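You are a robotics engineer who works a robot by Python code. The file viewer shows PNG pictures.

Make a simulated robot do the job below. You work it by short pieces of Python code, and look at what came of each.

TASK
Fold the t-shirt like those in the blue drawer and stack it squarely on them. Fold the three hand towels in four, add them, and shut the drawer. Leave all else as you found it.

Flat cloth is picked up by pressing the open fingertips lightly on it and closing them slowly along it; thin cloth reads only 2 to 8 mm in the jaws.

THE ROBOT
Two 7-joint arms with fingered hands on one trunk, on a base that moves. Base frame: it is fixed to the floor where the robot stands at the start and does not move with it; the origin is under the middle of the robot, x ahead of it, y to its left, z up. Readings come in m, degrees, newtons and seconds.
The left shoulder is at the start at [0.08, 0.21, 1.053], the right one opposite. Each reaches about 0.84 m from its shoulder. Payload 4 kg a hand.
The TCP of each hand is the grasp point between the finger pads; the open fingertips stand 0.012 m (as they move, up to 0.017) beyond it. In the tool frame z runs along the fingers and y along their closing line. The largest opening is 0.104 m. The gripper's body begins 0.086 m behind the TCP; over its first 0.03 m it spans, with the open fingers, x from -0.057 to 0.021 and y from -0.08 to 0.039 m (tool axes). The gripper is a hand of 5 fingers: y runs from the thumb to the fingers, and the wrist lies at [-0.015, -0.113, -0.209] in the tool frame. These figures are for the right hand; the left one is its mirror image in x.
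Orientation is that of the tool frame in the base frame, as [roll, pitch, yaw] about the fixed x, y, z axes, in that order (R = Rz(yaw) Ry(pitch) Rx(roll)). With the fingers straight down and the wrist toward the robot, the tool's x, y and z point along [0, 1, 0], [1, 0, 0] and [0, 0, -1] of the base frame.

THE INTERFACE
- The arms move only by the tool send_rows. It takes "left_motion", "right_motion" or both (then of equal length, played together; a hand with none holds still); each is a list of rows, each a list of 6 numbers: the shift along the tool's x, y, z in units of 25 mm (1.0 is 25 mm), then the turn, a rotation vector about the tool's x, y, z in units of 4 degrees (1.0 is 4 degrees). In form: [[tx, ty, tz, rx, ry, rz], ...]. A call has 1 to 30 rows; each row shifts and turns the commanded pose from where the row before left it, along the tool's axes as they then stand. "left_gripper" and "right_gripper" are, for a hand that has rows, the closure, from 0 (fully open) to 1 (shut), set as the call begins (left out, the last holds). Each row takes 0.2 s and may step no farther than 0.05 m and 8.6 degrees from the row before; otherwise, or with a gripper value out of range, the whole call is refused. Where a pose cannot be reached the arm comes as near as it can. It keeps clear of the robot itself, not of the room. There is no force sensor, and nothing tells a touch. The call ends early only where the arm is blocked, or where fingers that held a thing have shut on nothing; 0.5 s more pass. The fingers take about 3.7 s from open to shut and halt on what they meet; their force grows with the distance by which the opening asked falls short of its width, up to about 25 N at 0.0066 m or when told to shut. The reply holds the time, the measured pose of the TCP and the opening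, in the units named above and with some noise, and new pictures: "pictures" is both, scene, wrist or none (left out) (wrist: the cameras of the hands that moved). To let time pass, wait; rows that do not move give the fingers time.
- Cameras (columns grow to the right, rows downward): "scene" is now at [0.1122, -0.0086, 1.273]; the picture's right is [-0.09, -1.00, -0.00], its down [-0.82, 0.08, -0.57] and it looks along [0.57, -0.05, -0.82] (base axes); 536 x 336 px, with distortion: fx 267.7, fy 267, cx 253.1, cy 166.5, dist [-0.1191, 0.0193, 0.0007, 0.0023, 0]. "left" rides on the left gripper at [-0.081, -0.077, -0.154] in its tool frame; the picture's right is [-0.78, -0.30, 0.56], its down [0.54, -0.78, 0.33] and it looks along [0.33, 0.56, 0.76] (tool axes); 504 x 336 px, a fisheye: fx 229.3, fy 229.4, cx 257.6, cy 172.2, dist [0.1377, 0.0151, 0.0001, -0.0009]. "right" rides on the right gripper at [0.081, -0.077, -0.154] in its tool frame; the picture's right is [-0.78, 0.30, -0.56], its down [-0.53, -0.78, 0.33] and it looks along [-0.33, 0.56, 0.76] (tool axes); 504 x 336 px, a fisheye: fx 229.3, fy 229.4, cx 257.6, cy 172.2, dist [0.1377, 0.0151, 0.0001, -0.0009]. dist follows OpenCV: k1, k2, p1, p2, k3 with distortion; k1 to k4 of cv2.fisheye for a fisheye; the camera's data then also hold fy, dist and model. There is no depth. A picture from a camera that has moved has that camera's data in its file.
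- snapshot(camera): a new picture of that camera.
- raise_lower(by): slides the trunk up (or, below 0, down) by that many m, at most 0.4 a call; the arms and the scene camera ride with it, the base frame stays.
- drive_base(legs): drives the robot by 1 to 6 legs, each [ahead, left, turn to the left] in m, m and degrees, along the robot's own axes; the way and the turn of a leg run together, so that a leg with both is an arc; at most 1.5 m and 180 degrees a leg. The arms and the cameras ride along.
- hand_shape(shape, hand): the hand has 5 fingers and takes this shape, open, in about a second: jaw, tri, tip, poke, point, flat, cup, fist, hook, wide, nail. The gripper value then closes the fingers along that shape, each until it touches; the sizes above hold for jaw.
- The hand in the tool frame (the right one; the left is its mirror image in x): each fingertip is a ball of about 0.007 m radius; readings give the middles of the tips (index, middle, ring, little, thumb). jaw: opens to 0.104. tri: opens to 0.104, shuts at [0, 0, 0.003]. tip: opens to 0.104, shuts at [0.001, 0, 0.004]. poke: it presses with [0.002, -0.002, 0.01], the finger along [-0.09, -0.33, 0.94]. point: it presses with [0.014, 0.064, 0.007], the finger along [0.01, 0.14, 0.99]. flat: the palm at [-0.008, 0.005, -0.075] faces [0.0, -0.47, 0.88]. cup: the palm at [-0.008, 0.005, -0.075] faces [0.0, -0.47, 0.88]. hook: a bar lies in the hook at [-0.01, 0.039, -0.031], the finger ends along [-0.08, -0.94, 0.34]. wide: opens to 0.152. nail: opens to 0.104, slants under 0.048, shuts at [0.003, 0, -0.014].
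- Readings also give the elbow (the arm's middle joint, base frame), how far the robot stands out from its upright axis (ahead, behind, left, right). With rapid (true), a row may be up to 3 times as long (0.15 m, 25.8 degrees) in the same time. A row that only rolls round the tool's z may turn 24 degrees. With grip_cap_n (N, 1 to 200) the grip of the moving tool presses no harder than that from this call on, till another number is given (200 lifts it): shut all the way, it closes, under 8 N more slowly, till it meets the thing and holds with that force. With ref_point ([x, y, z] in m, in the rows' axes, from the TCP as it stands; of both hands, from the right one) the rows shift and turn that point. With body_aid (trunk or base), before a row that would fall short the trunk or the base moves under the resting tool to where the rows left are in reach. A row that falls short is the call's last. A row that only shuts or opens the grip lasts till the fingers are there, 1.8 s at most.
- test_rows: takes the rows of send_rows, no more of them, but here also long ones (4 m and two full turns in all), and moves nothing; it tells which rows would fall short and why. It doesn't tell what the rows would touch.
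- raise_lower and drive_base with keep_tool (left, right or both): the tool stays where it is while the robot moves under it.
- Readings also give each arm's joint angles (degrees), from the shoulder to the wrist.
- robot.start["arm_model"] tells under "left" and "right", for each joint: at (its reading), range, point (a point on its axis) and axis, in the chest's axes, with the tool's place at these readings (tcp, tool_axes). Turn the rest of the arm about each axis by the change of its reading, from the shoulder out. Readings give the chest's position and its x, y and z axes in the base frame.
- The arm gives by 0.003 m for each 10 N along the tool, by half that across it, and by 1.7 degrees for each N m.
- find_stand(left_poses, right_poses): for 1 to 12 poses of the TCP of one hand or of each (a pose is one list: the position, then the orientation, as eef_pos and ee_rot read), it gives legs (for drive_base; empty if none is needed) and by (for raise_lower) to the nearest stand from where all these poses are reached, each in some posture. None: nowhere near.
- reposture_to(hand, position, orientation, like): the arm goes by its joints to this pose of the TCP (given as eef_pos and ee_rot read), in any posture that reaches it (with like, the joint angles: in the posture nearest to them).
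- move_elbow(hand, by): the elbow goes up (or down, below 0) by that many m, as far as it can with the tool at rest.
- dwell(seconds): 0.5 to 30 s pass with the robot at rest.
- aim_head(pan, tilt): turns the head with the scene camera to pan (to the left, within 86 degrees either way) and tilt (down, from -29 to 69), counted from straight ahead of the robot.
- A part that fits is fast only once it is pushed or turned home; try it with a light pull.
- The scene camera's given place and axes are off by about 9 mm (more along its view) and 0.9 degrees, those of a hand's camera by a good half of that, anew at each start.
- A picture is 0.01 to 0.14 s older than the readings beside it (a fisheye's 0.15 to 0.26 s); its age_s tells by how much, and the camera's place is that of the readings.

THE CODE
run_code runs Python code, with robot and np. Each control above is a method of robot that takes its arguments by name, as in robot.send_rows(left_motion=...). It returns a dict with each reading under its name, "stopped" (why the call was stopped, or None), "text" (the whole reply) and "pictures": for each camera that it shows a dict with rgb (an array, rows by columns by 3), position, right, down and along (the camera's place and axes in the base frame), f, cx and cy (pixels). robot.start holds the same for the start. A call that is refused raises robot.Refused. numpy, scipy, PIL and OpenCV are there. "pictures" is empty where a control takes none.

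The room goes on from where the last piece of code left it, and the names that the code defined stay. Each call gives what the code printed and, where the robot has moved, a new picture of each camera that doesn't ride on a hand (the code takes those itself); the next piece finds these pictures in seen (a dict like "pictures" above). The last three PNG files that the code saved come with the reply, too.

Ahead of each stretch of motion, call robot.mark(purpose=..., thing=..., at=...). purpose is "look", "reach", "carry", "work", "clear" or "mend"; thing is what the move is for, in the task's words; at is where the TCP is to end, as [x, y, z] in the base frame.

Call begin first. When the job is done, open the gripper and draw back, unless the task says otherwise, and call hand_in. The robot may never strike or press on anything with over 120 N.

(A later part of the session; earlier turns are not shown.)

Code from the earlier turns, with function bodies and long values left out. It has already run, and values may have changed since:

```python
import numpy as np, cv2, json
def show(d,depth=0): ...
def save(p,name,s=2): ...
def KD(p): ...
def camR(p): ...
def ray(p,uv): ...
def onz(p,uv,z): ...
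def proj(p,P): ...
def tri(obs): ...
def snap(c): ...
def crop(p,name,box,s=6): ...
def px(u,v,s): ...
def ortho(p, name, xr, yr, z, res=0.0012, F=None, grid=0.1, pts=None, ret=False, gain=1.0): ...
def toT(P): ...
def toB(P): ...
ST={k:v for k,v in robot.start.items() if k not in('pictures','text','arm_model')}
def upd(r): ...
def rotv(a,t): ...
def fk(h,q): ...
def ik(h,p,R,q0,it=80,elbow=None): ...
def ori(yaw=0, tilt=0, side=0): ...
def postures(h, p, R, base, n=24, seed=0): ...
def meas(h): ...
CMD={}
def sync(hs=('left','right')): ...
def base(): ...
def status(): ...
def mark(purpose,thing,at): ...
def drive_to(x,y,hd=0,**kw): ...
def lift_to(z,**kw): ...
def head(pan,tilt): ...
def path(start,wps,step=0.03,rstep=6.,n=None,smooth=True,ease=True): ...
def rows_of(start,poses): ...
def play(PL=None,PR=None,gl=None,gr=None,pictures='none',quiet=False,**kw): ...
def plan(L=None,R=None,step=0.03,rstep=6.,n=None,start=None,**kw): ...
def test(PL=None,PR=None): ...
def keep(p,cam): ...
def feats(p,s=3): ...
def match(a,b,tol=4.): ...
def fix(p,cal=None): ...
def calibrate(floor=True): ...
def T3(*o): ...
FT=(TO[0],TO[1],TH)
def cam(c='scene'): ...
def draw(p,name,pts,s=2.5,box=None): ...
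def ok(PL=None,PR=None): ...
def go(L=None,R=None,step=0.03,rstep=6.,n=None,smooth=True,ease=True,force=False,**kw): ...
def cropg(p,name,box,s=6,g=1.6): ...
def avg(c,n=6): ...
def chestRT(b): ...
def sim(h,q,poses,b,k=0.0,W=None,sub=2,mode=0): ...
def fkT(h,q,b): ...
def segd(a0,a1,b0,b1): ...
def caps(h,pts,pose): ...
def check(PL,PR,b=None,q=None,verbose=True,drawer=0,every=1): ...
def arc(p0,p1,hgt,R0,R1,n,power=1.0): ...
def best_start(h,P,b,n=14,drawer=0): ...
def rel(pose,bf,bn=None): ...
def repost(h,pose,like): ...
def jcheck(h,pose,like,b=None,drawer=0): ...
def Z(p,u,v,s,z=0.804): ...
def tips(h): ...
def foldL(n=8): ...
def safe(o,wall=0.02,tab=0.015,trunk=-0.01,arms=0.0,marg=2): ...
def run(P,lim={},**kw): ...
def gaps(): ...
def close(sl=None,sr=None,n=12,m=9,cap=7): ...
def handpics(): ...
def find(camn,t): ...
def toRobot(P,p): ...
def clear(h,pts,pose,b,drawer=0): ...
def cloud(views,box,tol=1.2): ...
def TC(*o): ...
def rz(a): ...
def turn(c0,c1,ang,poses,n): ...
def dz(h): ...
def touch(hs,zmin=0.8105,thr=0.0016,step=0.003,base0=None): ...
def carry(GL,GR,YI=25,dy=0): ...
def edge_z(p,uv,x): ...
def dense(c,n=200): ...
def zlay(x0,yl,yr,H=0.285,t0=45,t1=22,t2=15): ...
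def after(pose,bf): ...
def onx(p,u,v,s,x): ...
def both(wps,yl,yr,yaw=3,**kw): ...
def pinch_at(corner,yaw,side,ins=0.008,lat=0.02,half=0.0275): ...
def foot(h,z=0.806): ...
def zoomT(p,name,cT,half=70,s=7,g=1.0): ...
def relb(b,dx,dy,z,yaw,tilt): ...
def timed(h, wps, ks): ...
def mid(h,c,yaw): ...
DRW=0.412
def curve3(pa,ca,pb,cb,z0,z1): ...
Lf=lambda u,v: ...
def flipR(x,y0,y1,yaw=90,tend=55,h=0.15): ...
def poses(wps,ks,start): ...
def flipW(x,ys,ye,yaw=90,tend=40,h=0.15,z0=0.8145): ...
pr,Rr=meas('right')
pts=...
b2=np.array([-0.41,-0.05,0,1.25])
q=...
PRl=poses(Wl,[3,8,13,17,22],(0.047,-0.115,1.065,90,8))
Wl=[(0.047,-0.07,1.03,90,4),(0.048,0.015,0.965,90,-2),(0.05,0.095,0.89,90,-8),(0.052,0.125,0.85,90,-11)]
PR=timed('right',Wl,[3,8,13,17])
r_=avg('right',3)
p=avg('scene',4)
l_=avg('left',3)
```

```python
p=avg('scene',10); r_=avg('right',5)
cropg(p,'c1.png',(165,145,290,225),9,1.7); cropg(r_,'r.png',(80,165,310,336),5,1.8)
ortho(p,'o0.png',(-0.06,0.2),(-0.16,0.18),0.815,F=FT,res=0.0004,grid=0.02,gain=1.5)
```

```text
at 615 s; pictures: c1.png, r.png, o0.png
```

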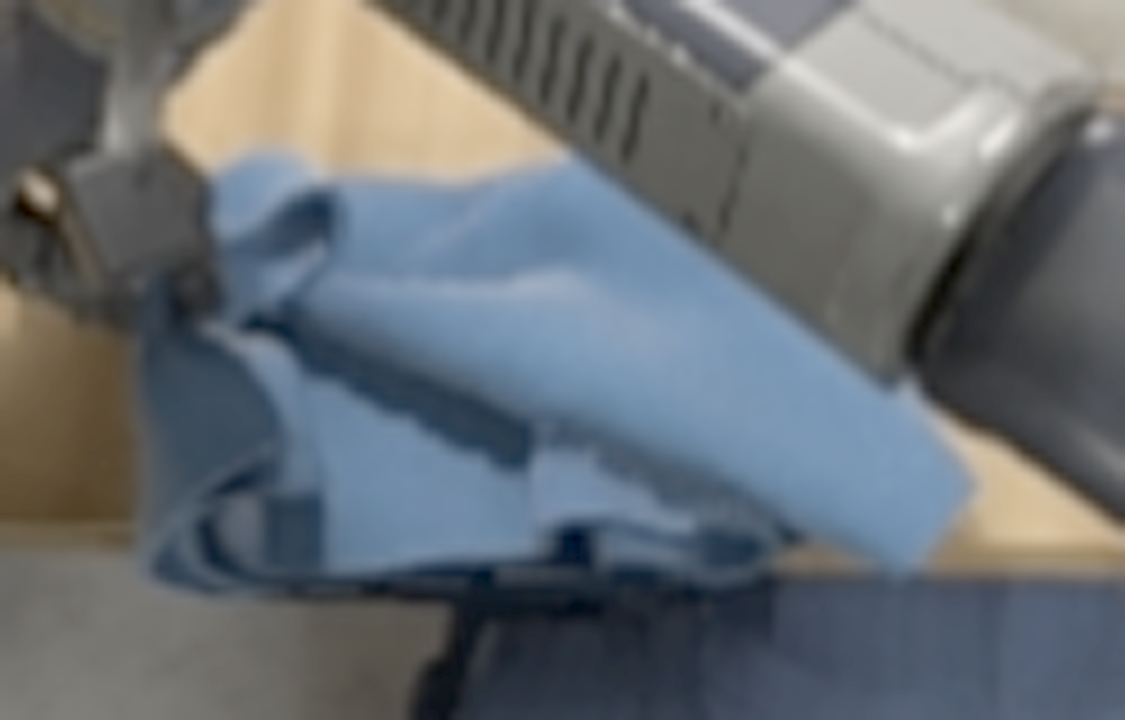

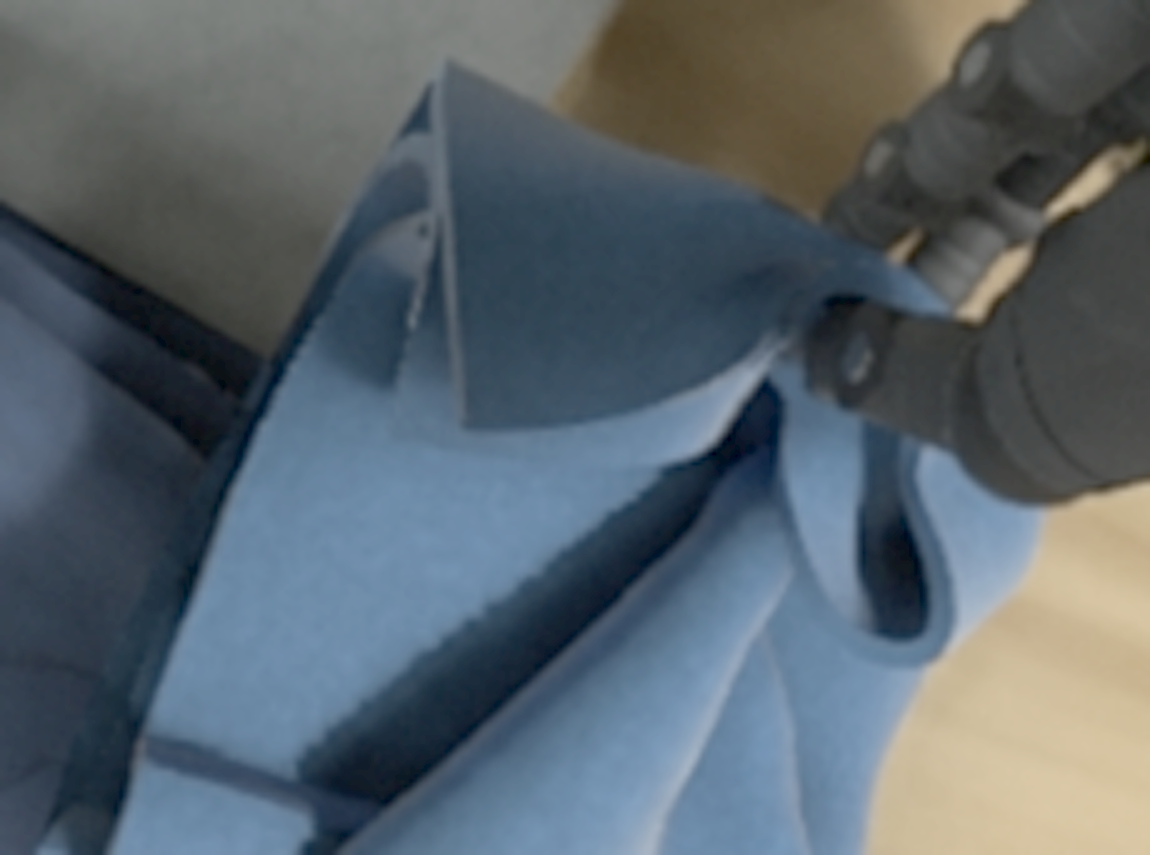

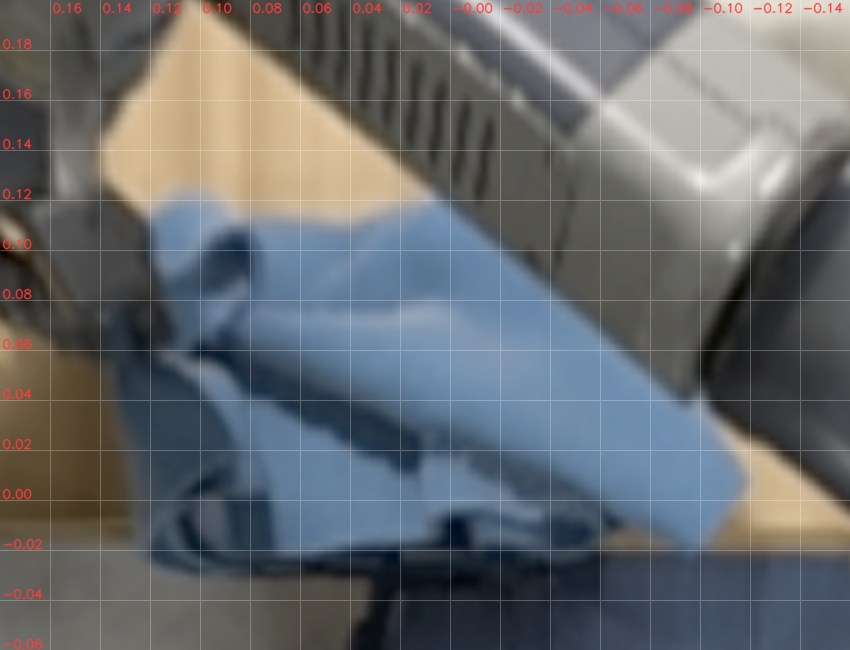

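```python
PR=timed('right',[(0.055,0.118,0.832,90,-12)],[3])
run((None,PR),lim=dict(drawer=DRW,marg=0))
mark('mend','blue hand towel',(0.05,0.19,0.86))
PR=timed('right',[(0.055,0.130,0.832,90,-12),(0.05,0.165,0.831,90,-6),(0.046,0.195,0.834,90,0),(0.046,0.19,0.875,88,3)],[4,9,13,17])
run((None,PR),lim=dict(drawer=DRW,marg=0),gr=0.75,grip_cap_n=200); gaps()
r_=avg('right',3); p=avg('scene',6); l_=avg('left',3)
cropg(p,'c1.png',(150,135,290,225),8,1.6); save(r_,'r.png',2); save(l_,'l.png',2)
```

```text
left {'err': 0.0, 'wall': 0.109, 'tab': 0.157, 'trunk': 0.183, 'marg': 14, 'dq': 0, 'q': [12, 23, 58, 97, 41, -101, -75], 'elb': [-0.217, 0.141, 0.969]}
right {'err': 0.0, 'wall': 0.381, 'tab': 0.072, 'trunk': 0.172, 'marg': 39, 'dq': 3, 'q': [-28, 52, -34, 41, 43, -69, -44], 'elb': [-0.117, -0.185, 1.054]}
arms 0.121
left {'err': 0.0, 'wall': 0.109, 'tab': 0.157, 'trunk': 0.183, 'marg': 14, 'dq': 0, 'q': [12, 23, 58, 97, 41, -101, -75], 'elb': [-0.217, 0.141, 0.969]}
right {'err': 0.0, 'wall': 0.322, 'tab': 0.071, 'trunk': 0.159, 'marg': 28, 'dq': 4, 'q': [-32, 52, -29, 43, 49, -60, -43], 'elb': [-0.125, -0.173, 1.052]}
arms 0.083
left gap idx/mid-thumb 0.0602 0.0608 dz 0.0001 | right gap idx/mid-thumb 0.0408 0.041 dz 0.0001 |
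at 620 s; pictures: scene, c1.png, r.png, l.png
```

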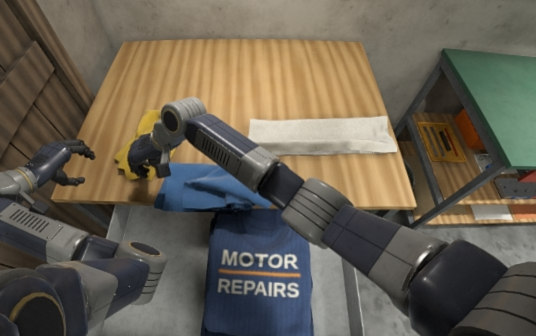

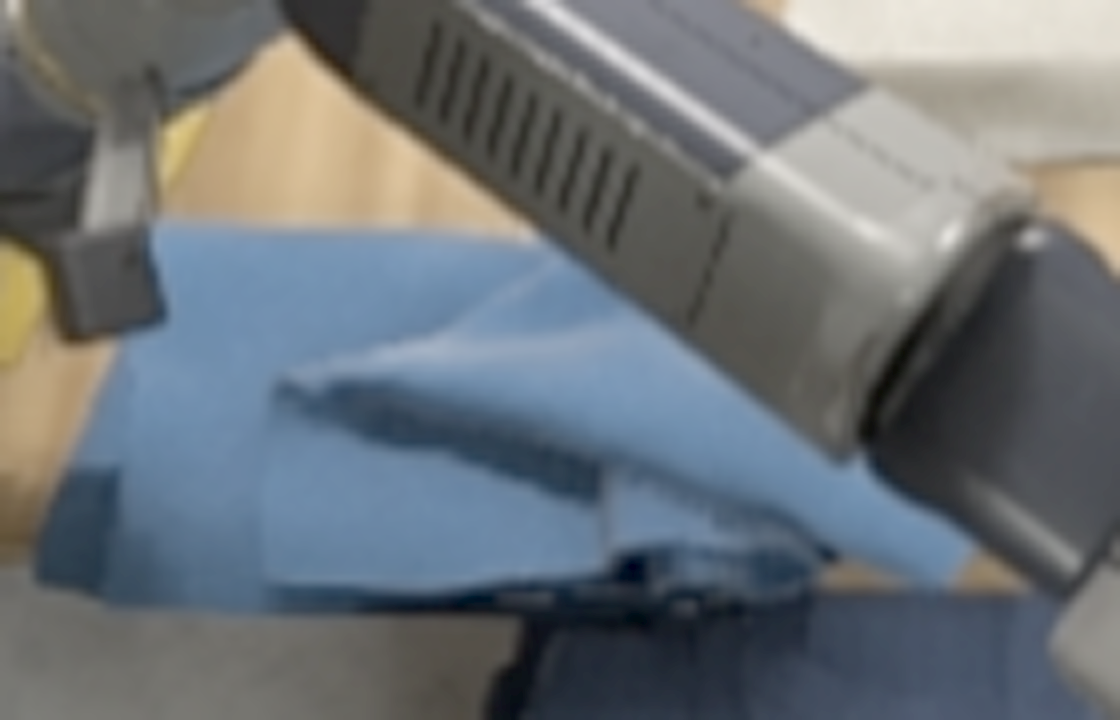

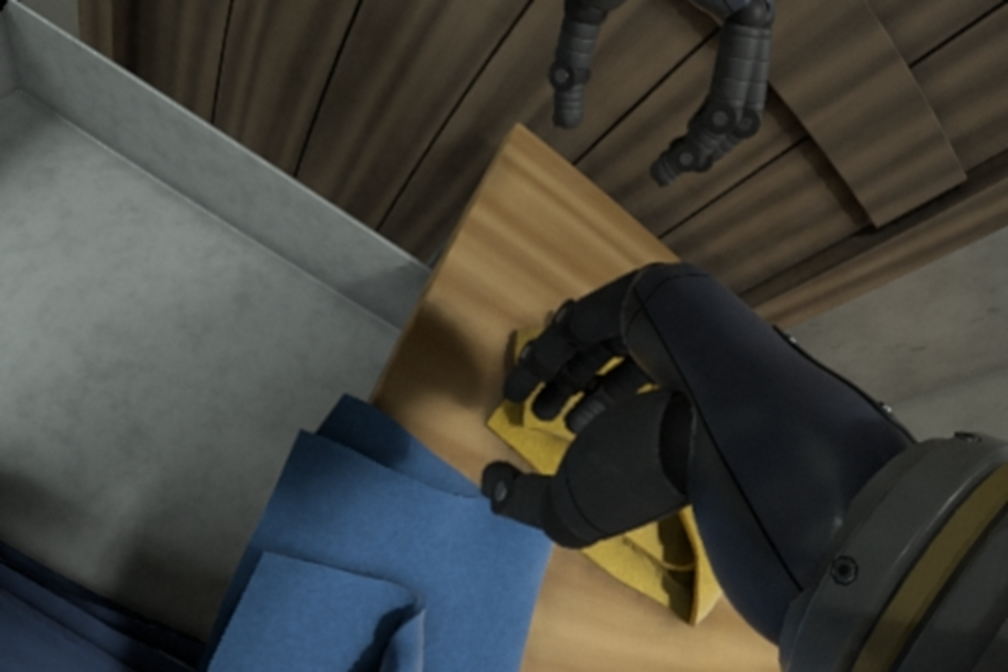

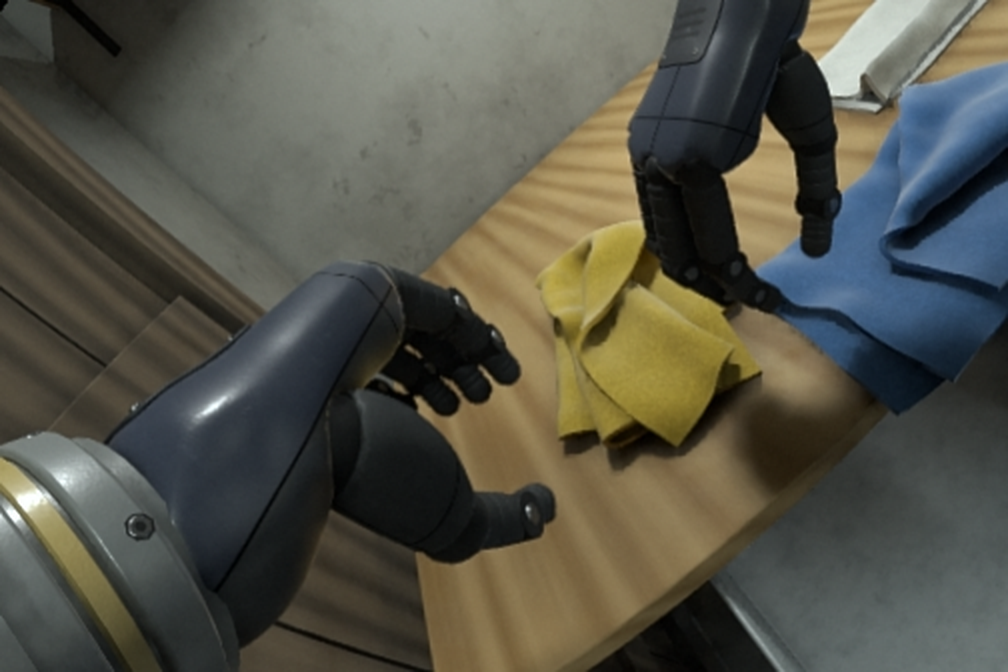

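```python
mark('mend','blue hand towel',(0.04,-0.2,0.92))
PR=timed('right',[(0.045,0.09,0.915,75,6),(0.04,-0.08,0.925,40,10),(0.04,-0.2,0.92,18,12)],[4,10,15])
run((None,PR),lim=dict(drawer=DRW,marg=0),gr=0.57)
r_=avg('right',4); p=avg('scene',8); l_=avg('left',3)
cropg(p,'c1.png',(145,130,300,225),7,1.5); save(r_,'r.png',2)
ortho(p,'o0.png',(-0.06,0.24),(-0.18,0.24),0.81,F=FT,res=0.0004,grid=0.02,gain=1.4)
```

```text
left {'err': 0.0, 'wall': 0.109, 'tab': 0.157, 'trunk': 0.183, 'marg': 14, 'dq': 0, 'q': [12, 23, 58, 97, 41, -101, -75], 'elb': [-0.217, 0.141, 0.969]}
right {'err': 0.0, 'wall': 0.357, 'tab': 0.125, 'trunk': 0.121, 'marg': 27, 'dq': 9, 'q': [8, -4, -13, 120, 10, -68, -13], 'elb': [-0.363, -0.283, 0.952]}
arms 0.11
at 624 s; pictures: scene, c1.png, r.png, o0.png
```

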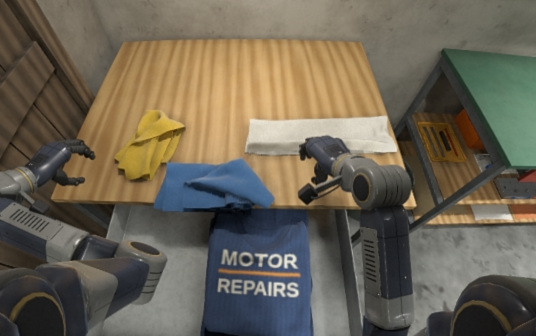

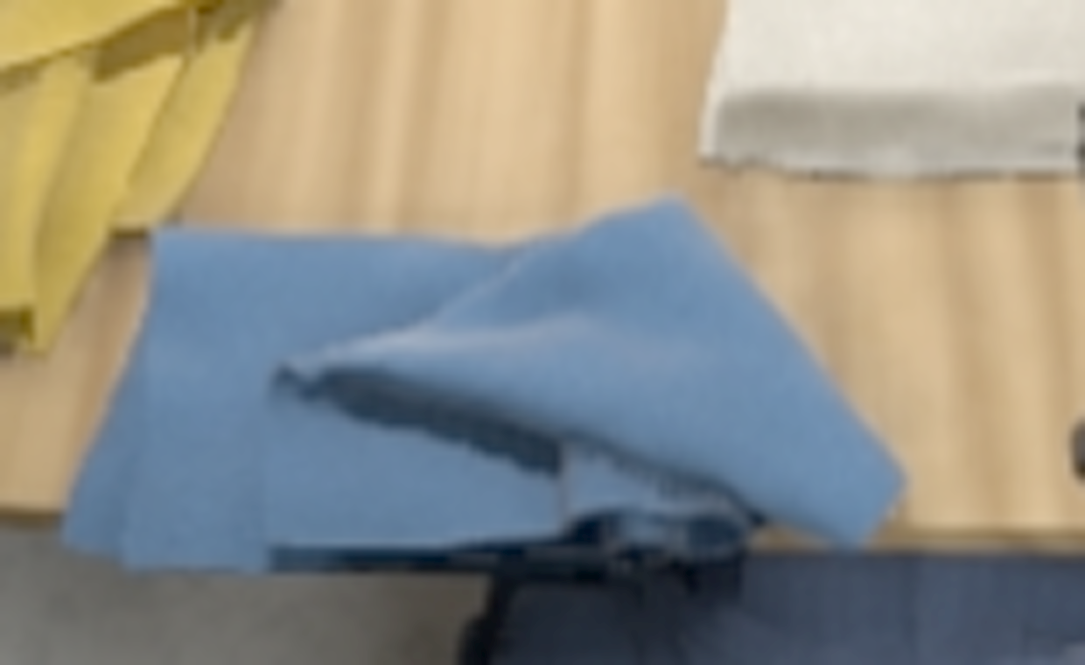

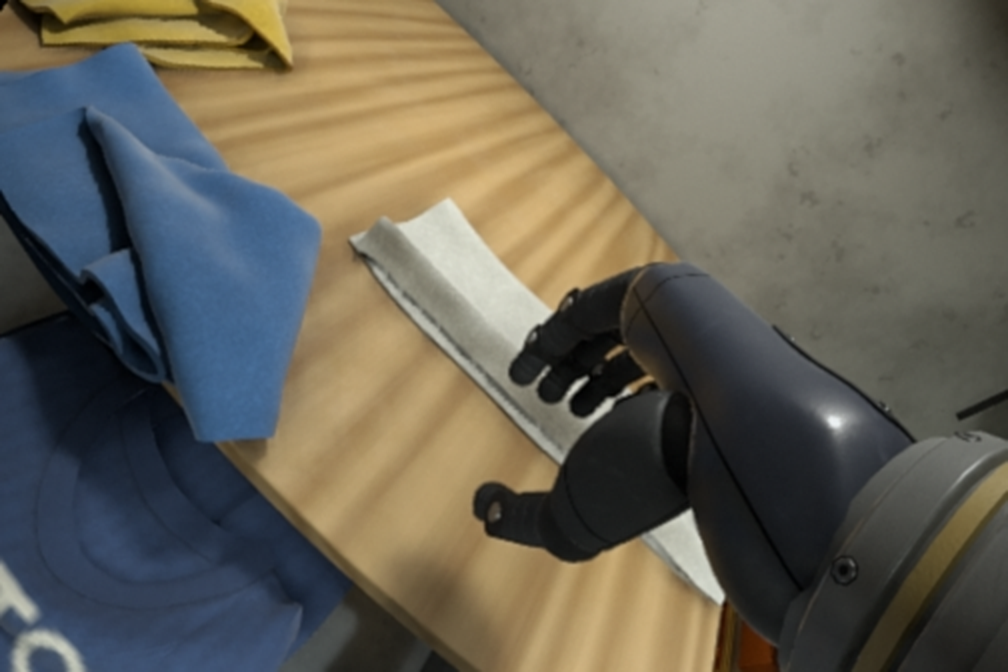

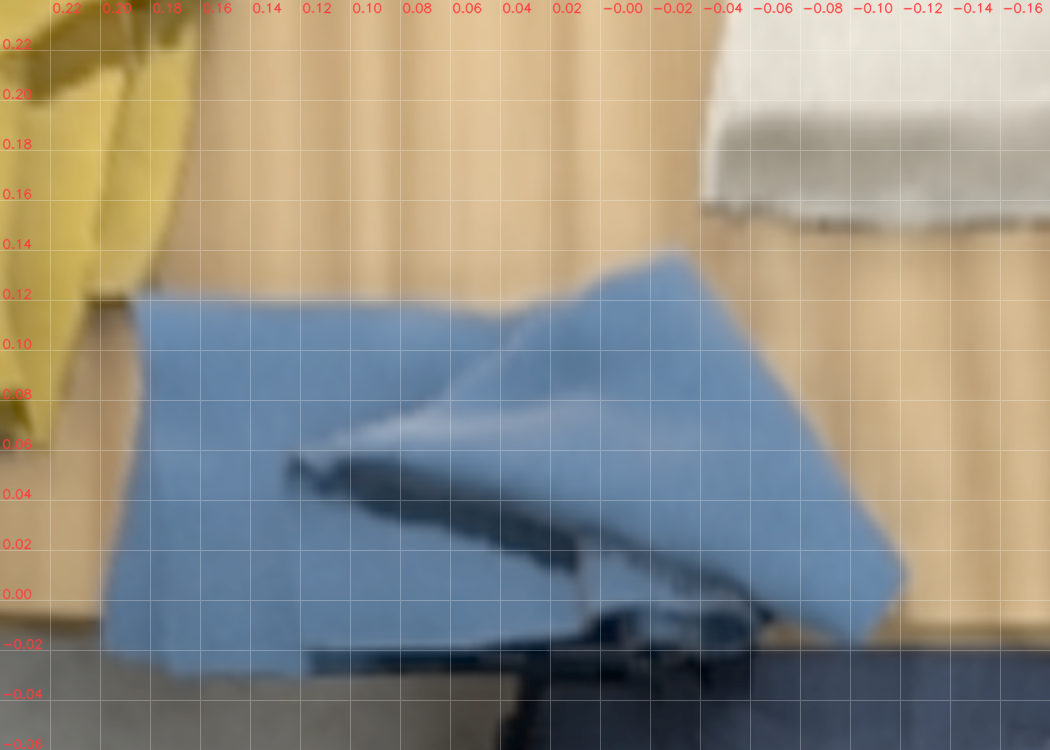

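```python
r_=avg('right',8); l_=avg('left',8)
cropg(r_,'r.png',(0,10,190,235),5,1.7); cropg(l_,'l.png',(360,20,504,220),5,1.7)
```

```text
at 624 s; pictures: r.png, l.png
```

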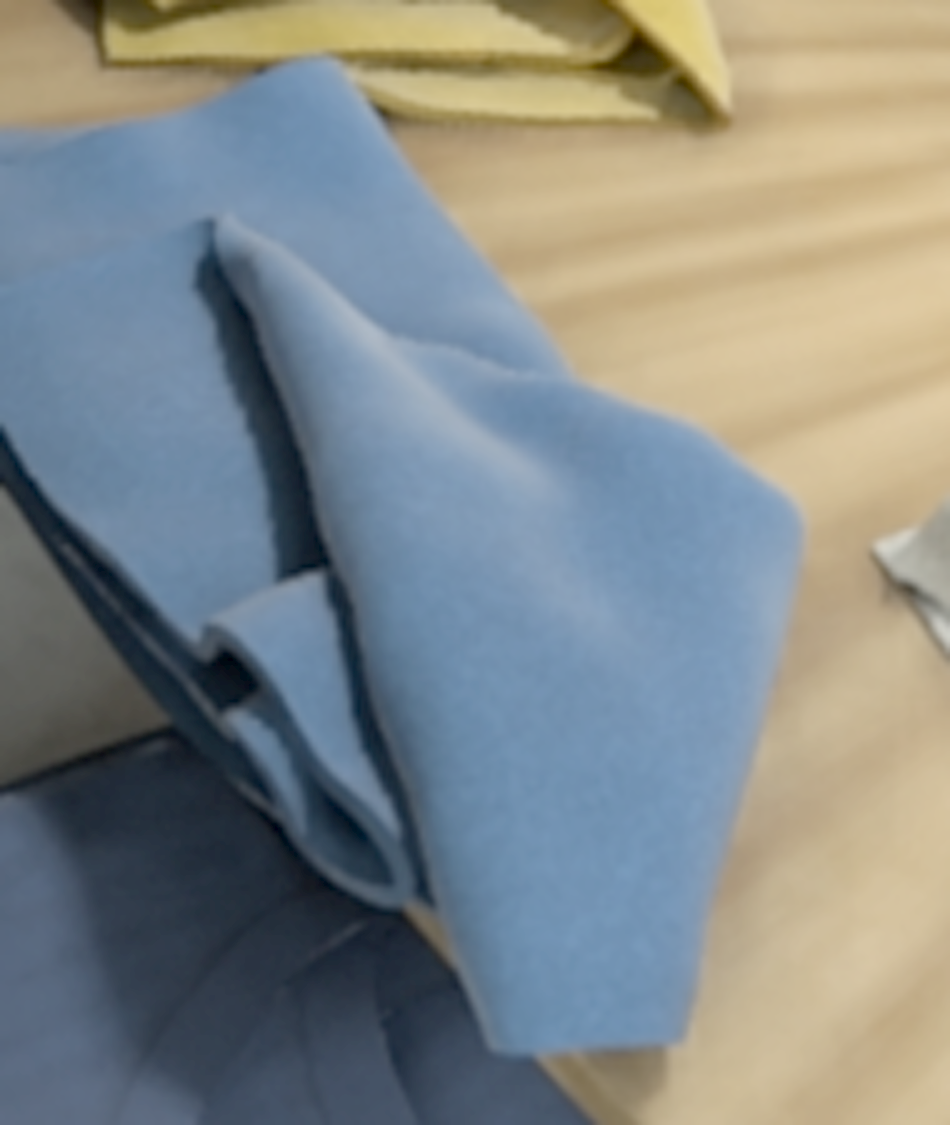

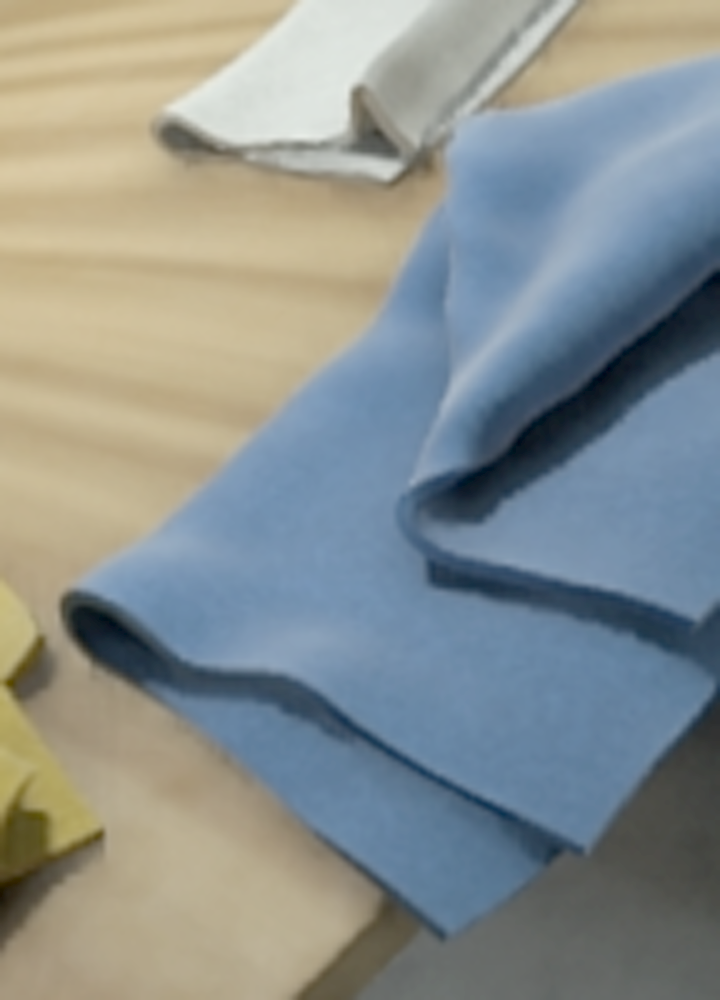

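```python
mark('mend','blue hand towel',(0.008,0.085,0.845))
PR=timed('right',[(0.03,-0.07,0.915,50,8),(0.012,0.06,0.885,82,4),(0.008,0.085,0.85,90,2)],[5,11,15])
run((None,PR),lim=dict(drawer=DRW,marg=0),gr=0.7)
r_=avg('right',4); l_=avg('left',4); status()
ortho(r_,'o1.png',(-0.06,0.12),(0.0,0.22),0.812,F=FT,res=0.0003,grid=0.02,gain=1.6,pts=foot('right'))
cropg(l_,'l.png',(360,20,504,220),5,1.7); save(r_,'r.png',2)
```

```text
left {'err': 0.0, 'wall': 0.109, 'tab': 0.157, 'trunk': 0.183, 'marg': 14, 'dq': 0, 'q': [12, 23, 58, 97, 41, -101, -75], 'elb': [-0.216, 0.141, 0.969]}
right {'err': 0.0, 'wall': 0.434, 'tab': 0.087, 'trunk': 0.126, 'marg': 29, 'dq': 5, 'q': [-16, 33, -31, 70, 44, -71, -46], 'elb': [-0.176, -0.251, 0.989]}
arms 0.12
t 627.9 base [-0.4   -0.075  0.3    1.25 ] stands [0.48, 0.27, 0.54, 0.29]
left [0.0297 0.3417 0.9298] z [ 0.36 -0.11 -0.93] y [ 0.88 -0.28  0.37] w 0.0443 err [-0.0002  0.0004 -0.0001] q [11, 23, 58, 97, 40, -101, -75] elb [-0.21  0.14  0.97]
right [0.008  0.0861 0.8504] z [ 0.    0.03 -1.  ] y [0.   1.   0.03] w 0.03 err [-0.      0.0011  0.0004] q [-17, 32, -30, 72, 43, -71, -46] elb [-0.18 -0.25  0.99]
at 628 s; pictures: scene, o1.png, l.png, r.png
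```

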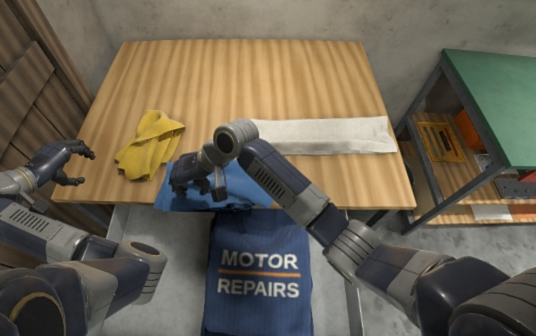

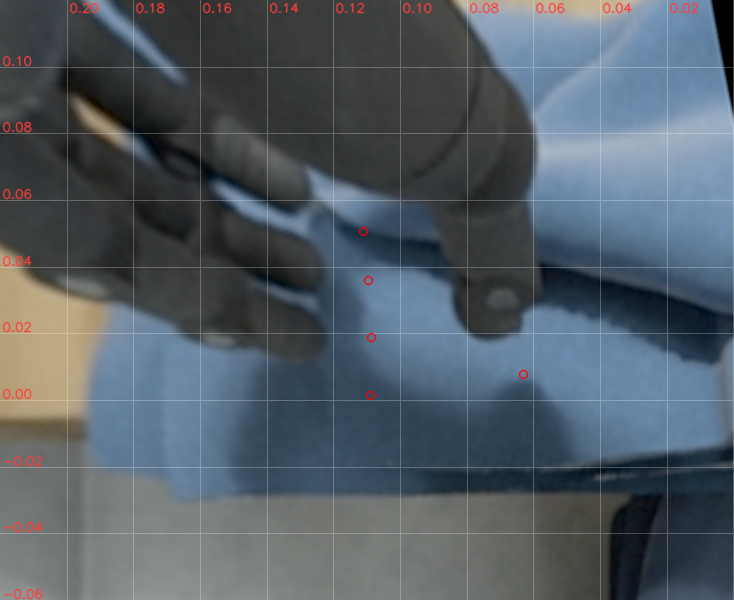

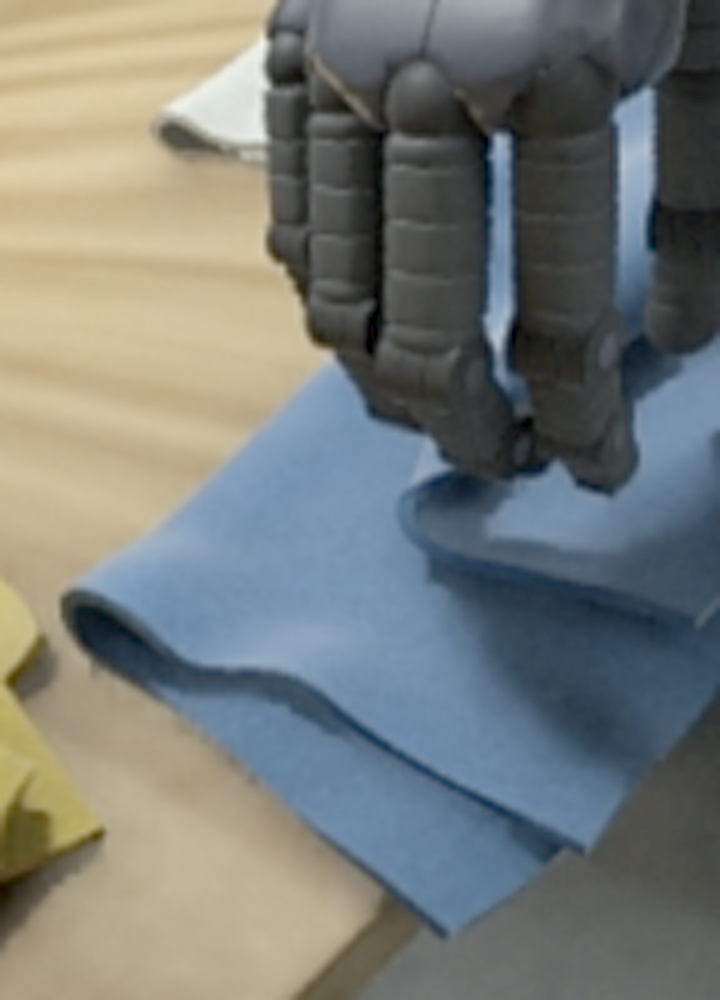

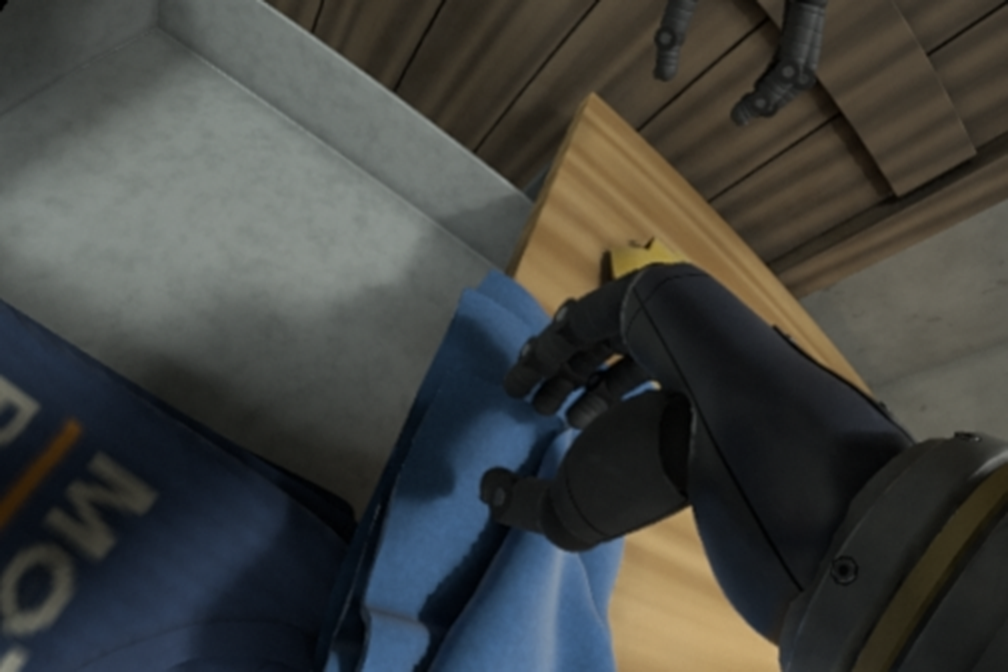

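```python
for u,v in((700,618),(580,585),(470,558)): print(Z(l_,360+u/5,20+v/5,1,0.814))
for u,v in((585,850),(445,935)): print(Z(l_,360+u/5,20+v/5,1,0.808))
ye=Z(l_,360+620/5,20+596/5,1,0.814)[1]; yt=ye-0.009-0.0225; print(ye,yt)
PR=timed('right',[(0.008,yt,0.828,90,2),(0.008,yt,0.8185,90,2)],[3,5])
run((None,PR),lim=dict(drawer=DRW,marg=0)); gaps()
close(None,0.006,n=10,m=7); gaps()
y_=CMD['right'][0][1]
PR=timed('right',[(0.008,y_,0.832,90,3),(0.01,y_-0.012,0.865,90,5)],[3,6])
run((None,PR),lim=dict(drawer=DRW,marg=0),gr=1,grip_cap_n=14); gaps()
r_=avg('right',3); l_=avg('left',3)
cropg(l_,'l.png',(360,20,504,220),5,1.7); cropg(r_,'r.png',(130,110,350,336),4,1.6)
```

```text
[-0.0205  0.1128  0.814 ]
[0.0058 0.115  0.814 ]
[0.0321 0.1178 0.814 ]
[-0.0299  0.171   0.808 ]
[-0.02   0.202  0.808]
0.1143 0.08280000000000001
left {'err': 0.0, 'wall': 0.109, 'tab': 0.157, 'trunk': 0.183, 'marg': 14, 'dq': 0, 'q': [12, 23, 58, 97, 41, -101, -75], 'elb': [-0.216, 0.141, 0.969]}
right {'err': 0.0, 'wall': 0.436, 'tab': 0.056, 'trunk': 0.177, 'marg': 45, 'dq': 2, 'q': [-17, 31, -30, 66, 44, -67, -50], 'elb': [-0.185, -0.252, 0.985]}
arms 0.119
left gap idx/mid-thumb 0.0602 0.0608 dz 0.0001 | right gap idx/mid-thumb 0.0468 0.0465 dz 0.0025 | 
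left gap idx/mid-thumb 0.0602 0.0608 dz 0.0002 | right gap idx/mid-thumb 0.0185 0.017 dz 0.0027 | 
left {'err': 0.0, 'wall': 0.109, 'tab': 0.157, 'trunk': 0.183, 'marg': 14, 'dq': 0, 'q': [12, 23, 58, 97, 41, -101, -75], 'elb': [-0.216, 0.141, 0.969]}
right {'err': 0.0, 'wall': 0.431, 'tab': 0.058, 'trunk': 0.177, 'marg': 43, 'dq': 3, 'q': [-15, 31, -29, 74, 46, -72, -48], 'elb': [-0.183, -0.257, 0.985]}
arms 0.115
left gap idx/mid-thumb 0.0602 0.0608 dz -0.0001 | right gap idx/mid-thumb 0.0154 0.0152 dz 0.0004 |
at 635 s; pictures: scene, l.png, r.png
```

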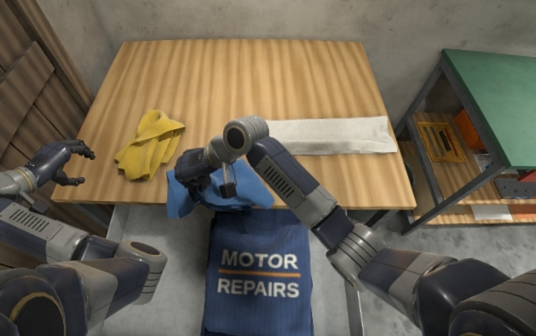

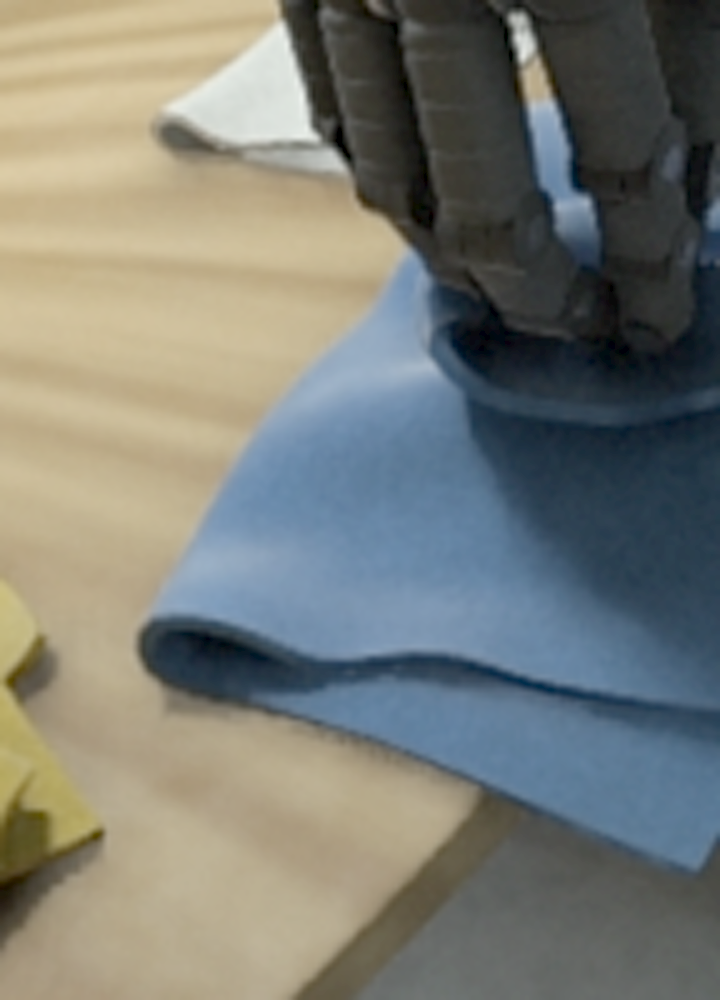

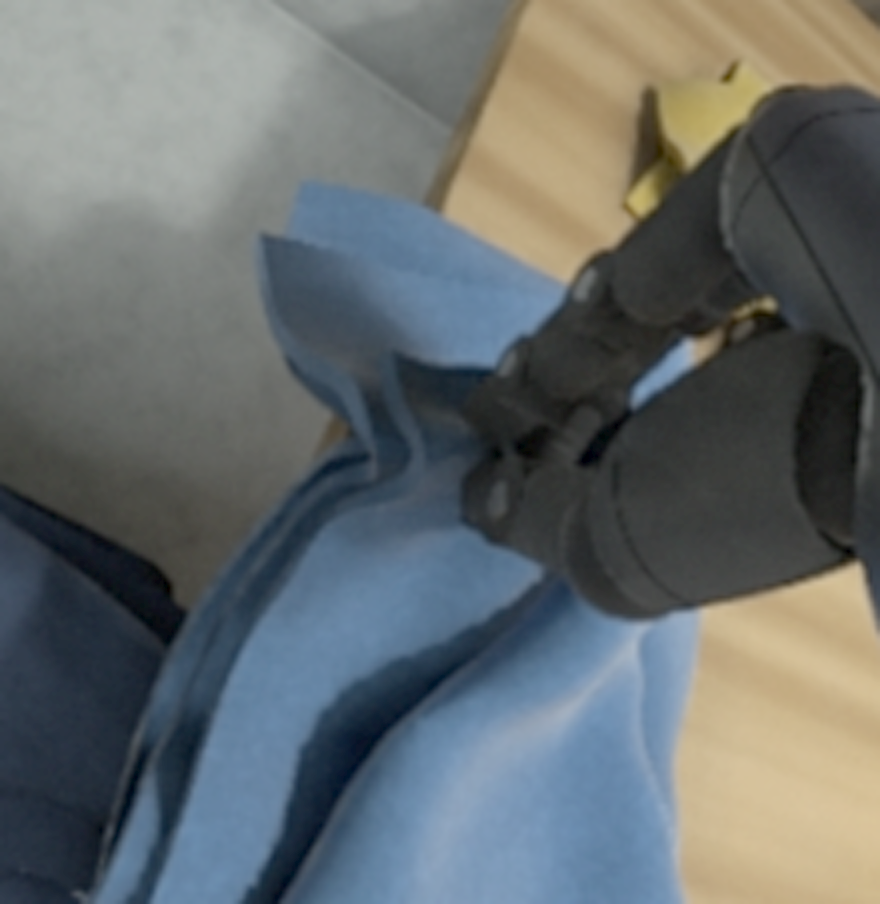

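```python
r_=avg('right',8); p=avg('scene',8)
cropg(r_,'r.png',(170,140,290,280),8,1.9); cropg(p,'c1.png',(150,140,290,230),8,1.7)
```

```text
at 635 s; pictures: r.png, c1.png
```

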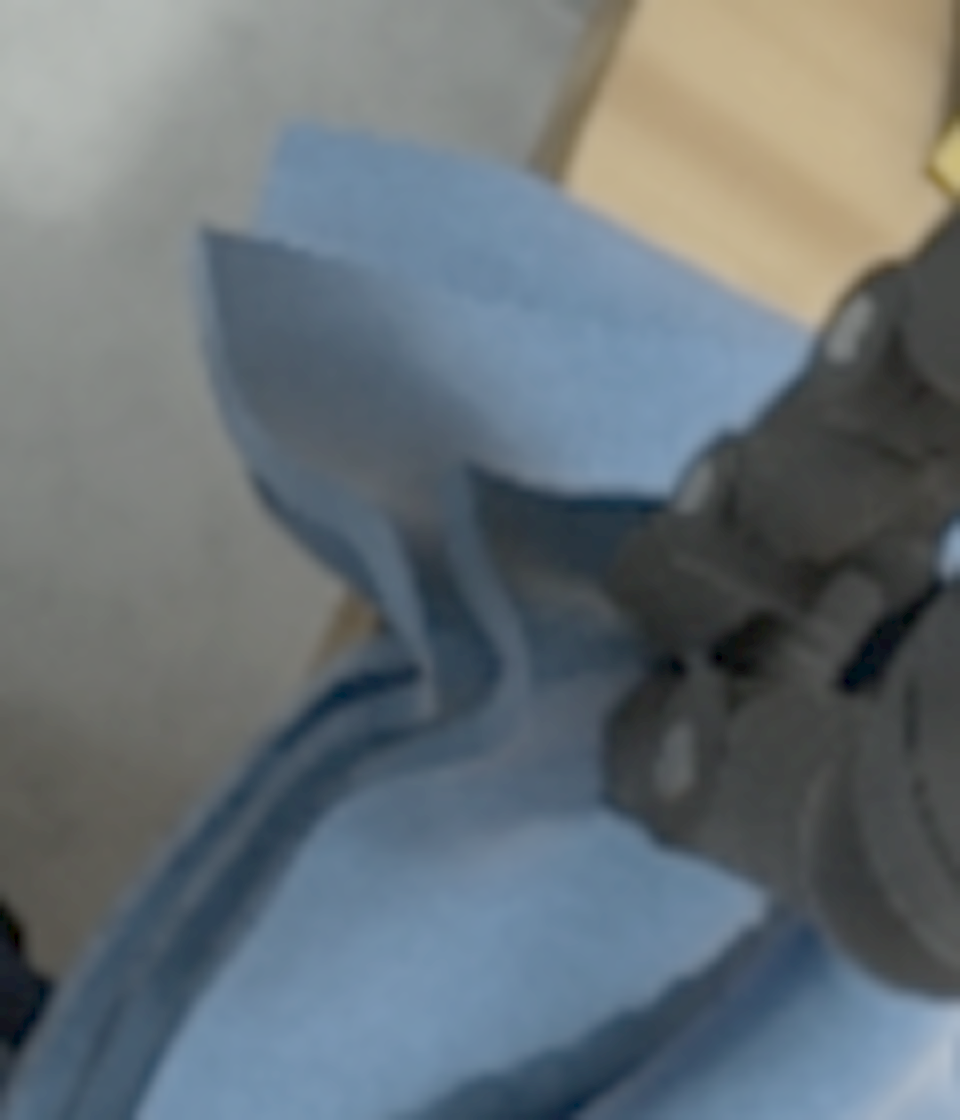

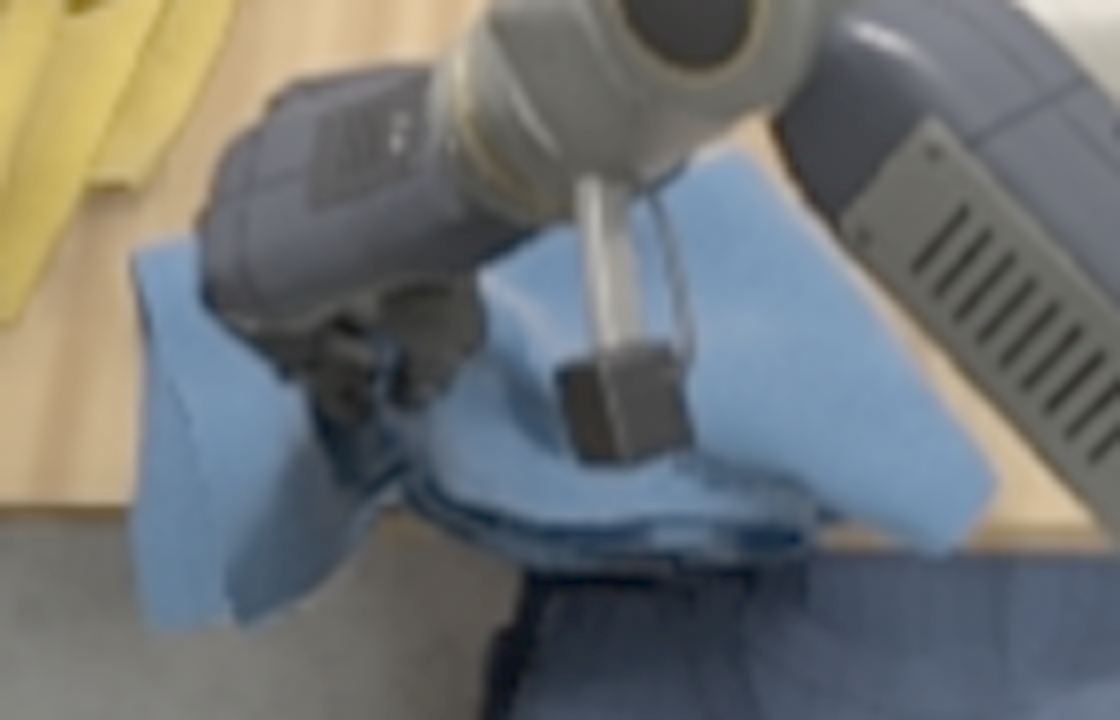

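```python
l_=avg('left',6)
R8=lambda u,v:(r_,170+u/8,140+v/8,1); S8=lambda u,v:(p,150+u/8,140+v/8,1)
print('C2',T3(R8(205,232),S8(243,626)))
print('C1',T3(R8(287,122),S8(153,630)),T3(R8(287,122),(l_,360+698/5,20+872/5,1)))
print('C3',T3(R8(472,465),S8(362,495)))
print('edge L2',T3(R8(490,320),S8(205,470)))
status()
```

```text
C2 (array([-0.0477,  0.1215,  0.8079]), [[-0.6, 0.1], [-0.1, -0.2]])
C1 (array([-0.0434,  0.1568,  0.7915]), [[-0.9, 0.1], [-0.2, -0.4]]) (array([-0.0439,  0.1557,  0.7936]), [[-1.0, -0.4], [-1.2, -0.6]])
C3 (array([-0.0247,  0.0737,  0.869 ]), [[-4.5, -0.5], [-0.3, -1.4]])
edge L2 (array([0.0012, 0.1398, 0.8064]), [[5.1, 0.2], [0.6, 2.1]])
t 634.7 base [-0.4   -0.075  0.3    1.25 ] stands [0.48, 0.27, 0.54, 0.29]
left [0.0297 0.3417 0.9298] z [ 0.36 -0.11 -0.93] y [ 0.88 -0.28  0.37] w 0.0443 err [-0.0002  0.0004 -0.0001] q [11, 23, 58, 97, 40, -101, -75] elb [-0.21  0.14  0.97]
right [0.0099 0.0785 0.8654] z [-0.    0.09 -1.  ] y [0.   1.   0.09] w 0.0 err [-0.0001  0.0017  0.0004] q [-15, 31, -29, 75, 45, -73, -48] elb [-0.18 -0.26  0.98]
at 635 s; pictures: none, as the robot has not moved
```

```python
for yw,tl in((-20,45),(-35,42),(-10,38)):
    PL=timed('left',[(-0.05,0.24,0.87,yw,0.7*tl),(-0.07,0.16,0.83,yw,tl),(-0.028,0.142,0.797,yw,tl)],[6,11,15])
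    PR=timed('right',[(0.03,0.06,0.89,95,4),(0.10,0.0,0.87,115,2),(0.11,-0.015,0.82,115,2)],[4,11,15])
    print(yw,tl,ok(PL,PR)); o=check(PL,PR,drawer=DRW)
```

```text
-20 45 True
left {'err': 0.0, 'wall': 0.124, 'tab': 0.056, 'trunk': 0.016, 'marg': 17, 'dq': 10, 'q': [18, -26, 14, 87, 108, -55, -119], 'elb': [-0.465, 0.083, 0.99]}
right {'err': 0.0, 'wall': 0.449, 'tab': 0.057, 'trunk': 0.181, 'marg': 27, 'dq': 6, 'q': [-11, 53, -28, 30, 62, -83, -96], 'elb': [-0.094, -0.25, 1.057]}
arms 0.151
-35 42 True
left {'err': 0.0, 'wall': 0.113, 'tab': 0.045, 'trunk': 0.057, 'marg': 11, 'dq': 7, 'q': [7, -18, 28, 84, 95, -69, -110], 'elb': [-0.433, 0.113, 0.971]}
right {'err': 0.0, 'wall': 0.449, 'tab': 0.057, 'trunk': 0.181, 'marg': 27, 'dq': 6, 'q': [-11, 53, -28, 30, 62, -83, -96], 'elb': [-0.094, -0.25, 1.057]}
arms 0.147
-10 38 True
left {'err': 0.0, 'wall': 0.132, 'tab': 0.06, 'trunk': -0.003, 'marg': 20, 'dq': 13, 'q': [21, -32, 5, 96, 104, -36, -114], 'elb': [-0.488, 0.07, 1.007]}
right {'err': 0.0, 'wall': 0.449, 'tab': 0.057, 'trunk': 0.181, 'marg': 27, 'dq': 6, 'q': [-11, 53, -28, 30, 62, -83, -96], 'elb': [-0.094, -0.25, 1.057]}
arms 0.149
at 635 s; pictures: scene
```

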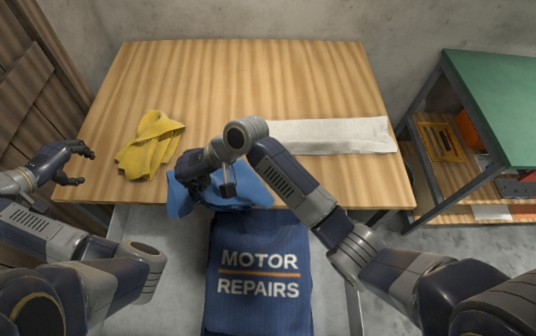

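```python
mark('mend','blue hand towel',(0.10,-0.01,0.865))
PR=timed('right',[(0.012,0.07,0.835,90,4)],[3])
run((None,PR),lim=dict(drawer=DRW,marg=0))
PR=timed('right',[(0.012,0.07,0.837,90,4),(0.018,0.066,0.885,92,4),(0.075,0.01,0.89,108,3),(0.095,-0.02,0.872,115,2)],[3,7,14,18])
PL=timed('left',[(0.02,0.335,0.928,-19,23),(-0.03,0.27,0.89,-30,33),(-0.065,0.20,0.85,-38,42)],[4,11,18])
run((PL,PR),lim=dict(drawer=DRW,marg=0),gr=0.6,gl=0.65,grip_cap_n=200); gaps()
r_=avg('right',5); l_=avg('left',5); p=avg('scene',6)
save(l_,'l.png',2); save(r_,'r.png',2); cropg(p,'c1.png',(140,130,300,235),7,1.6)
```

```text
left {'err': 0.0, 'wall': 0.109, 'tab': 0.157, 'trunk': 0.183, 'marg': 14, 'dq': 0, 'q': [12, 23, 58, 97, 41, -101, -75], 'elb': [-0.216, 0.141, 0.969]}
right {'err': 0.0, 'wall': 0.448, 'tab': 0.071, 'trunk': 0.179, 'marg': 43, 'dq': 2, 'q': [-14, 30, -29, 70, 45, -70, -52], 'elb': [-0.189, -0.259, 0.981]}
arms 0.134
left {'err': 0.0, 'wall': 0.109, 'tab': 0.104, 'trunk': 0.088, 'marg': 14, 'dq': 5, 'q': [4, -16, 48, 90, 91, -89, -100], 'elb': [-0.416, 0.114, 0.965]}
right {'err': 0.0, 'wall': 0.452, 'tab': 0.072, 'trunk': 0.179, 'marg': 25, 'dq': 4, 'q': [-7, 50, -29, 46, 61, -90, -87], 'elb': [-0.102, -0.267, 1.045]}
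arms 0.134
left gap idx/mid-thumb 0.0506 0.0504 dz 0.0006 | right gap idx/mid-thumb 0.0573 0.0567 dz 0.0004 |
at 640 s; pictures: scene, l.png, r.png, c1.png
```

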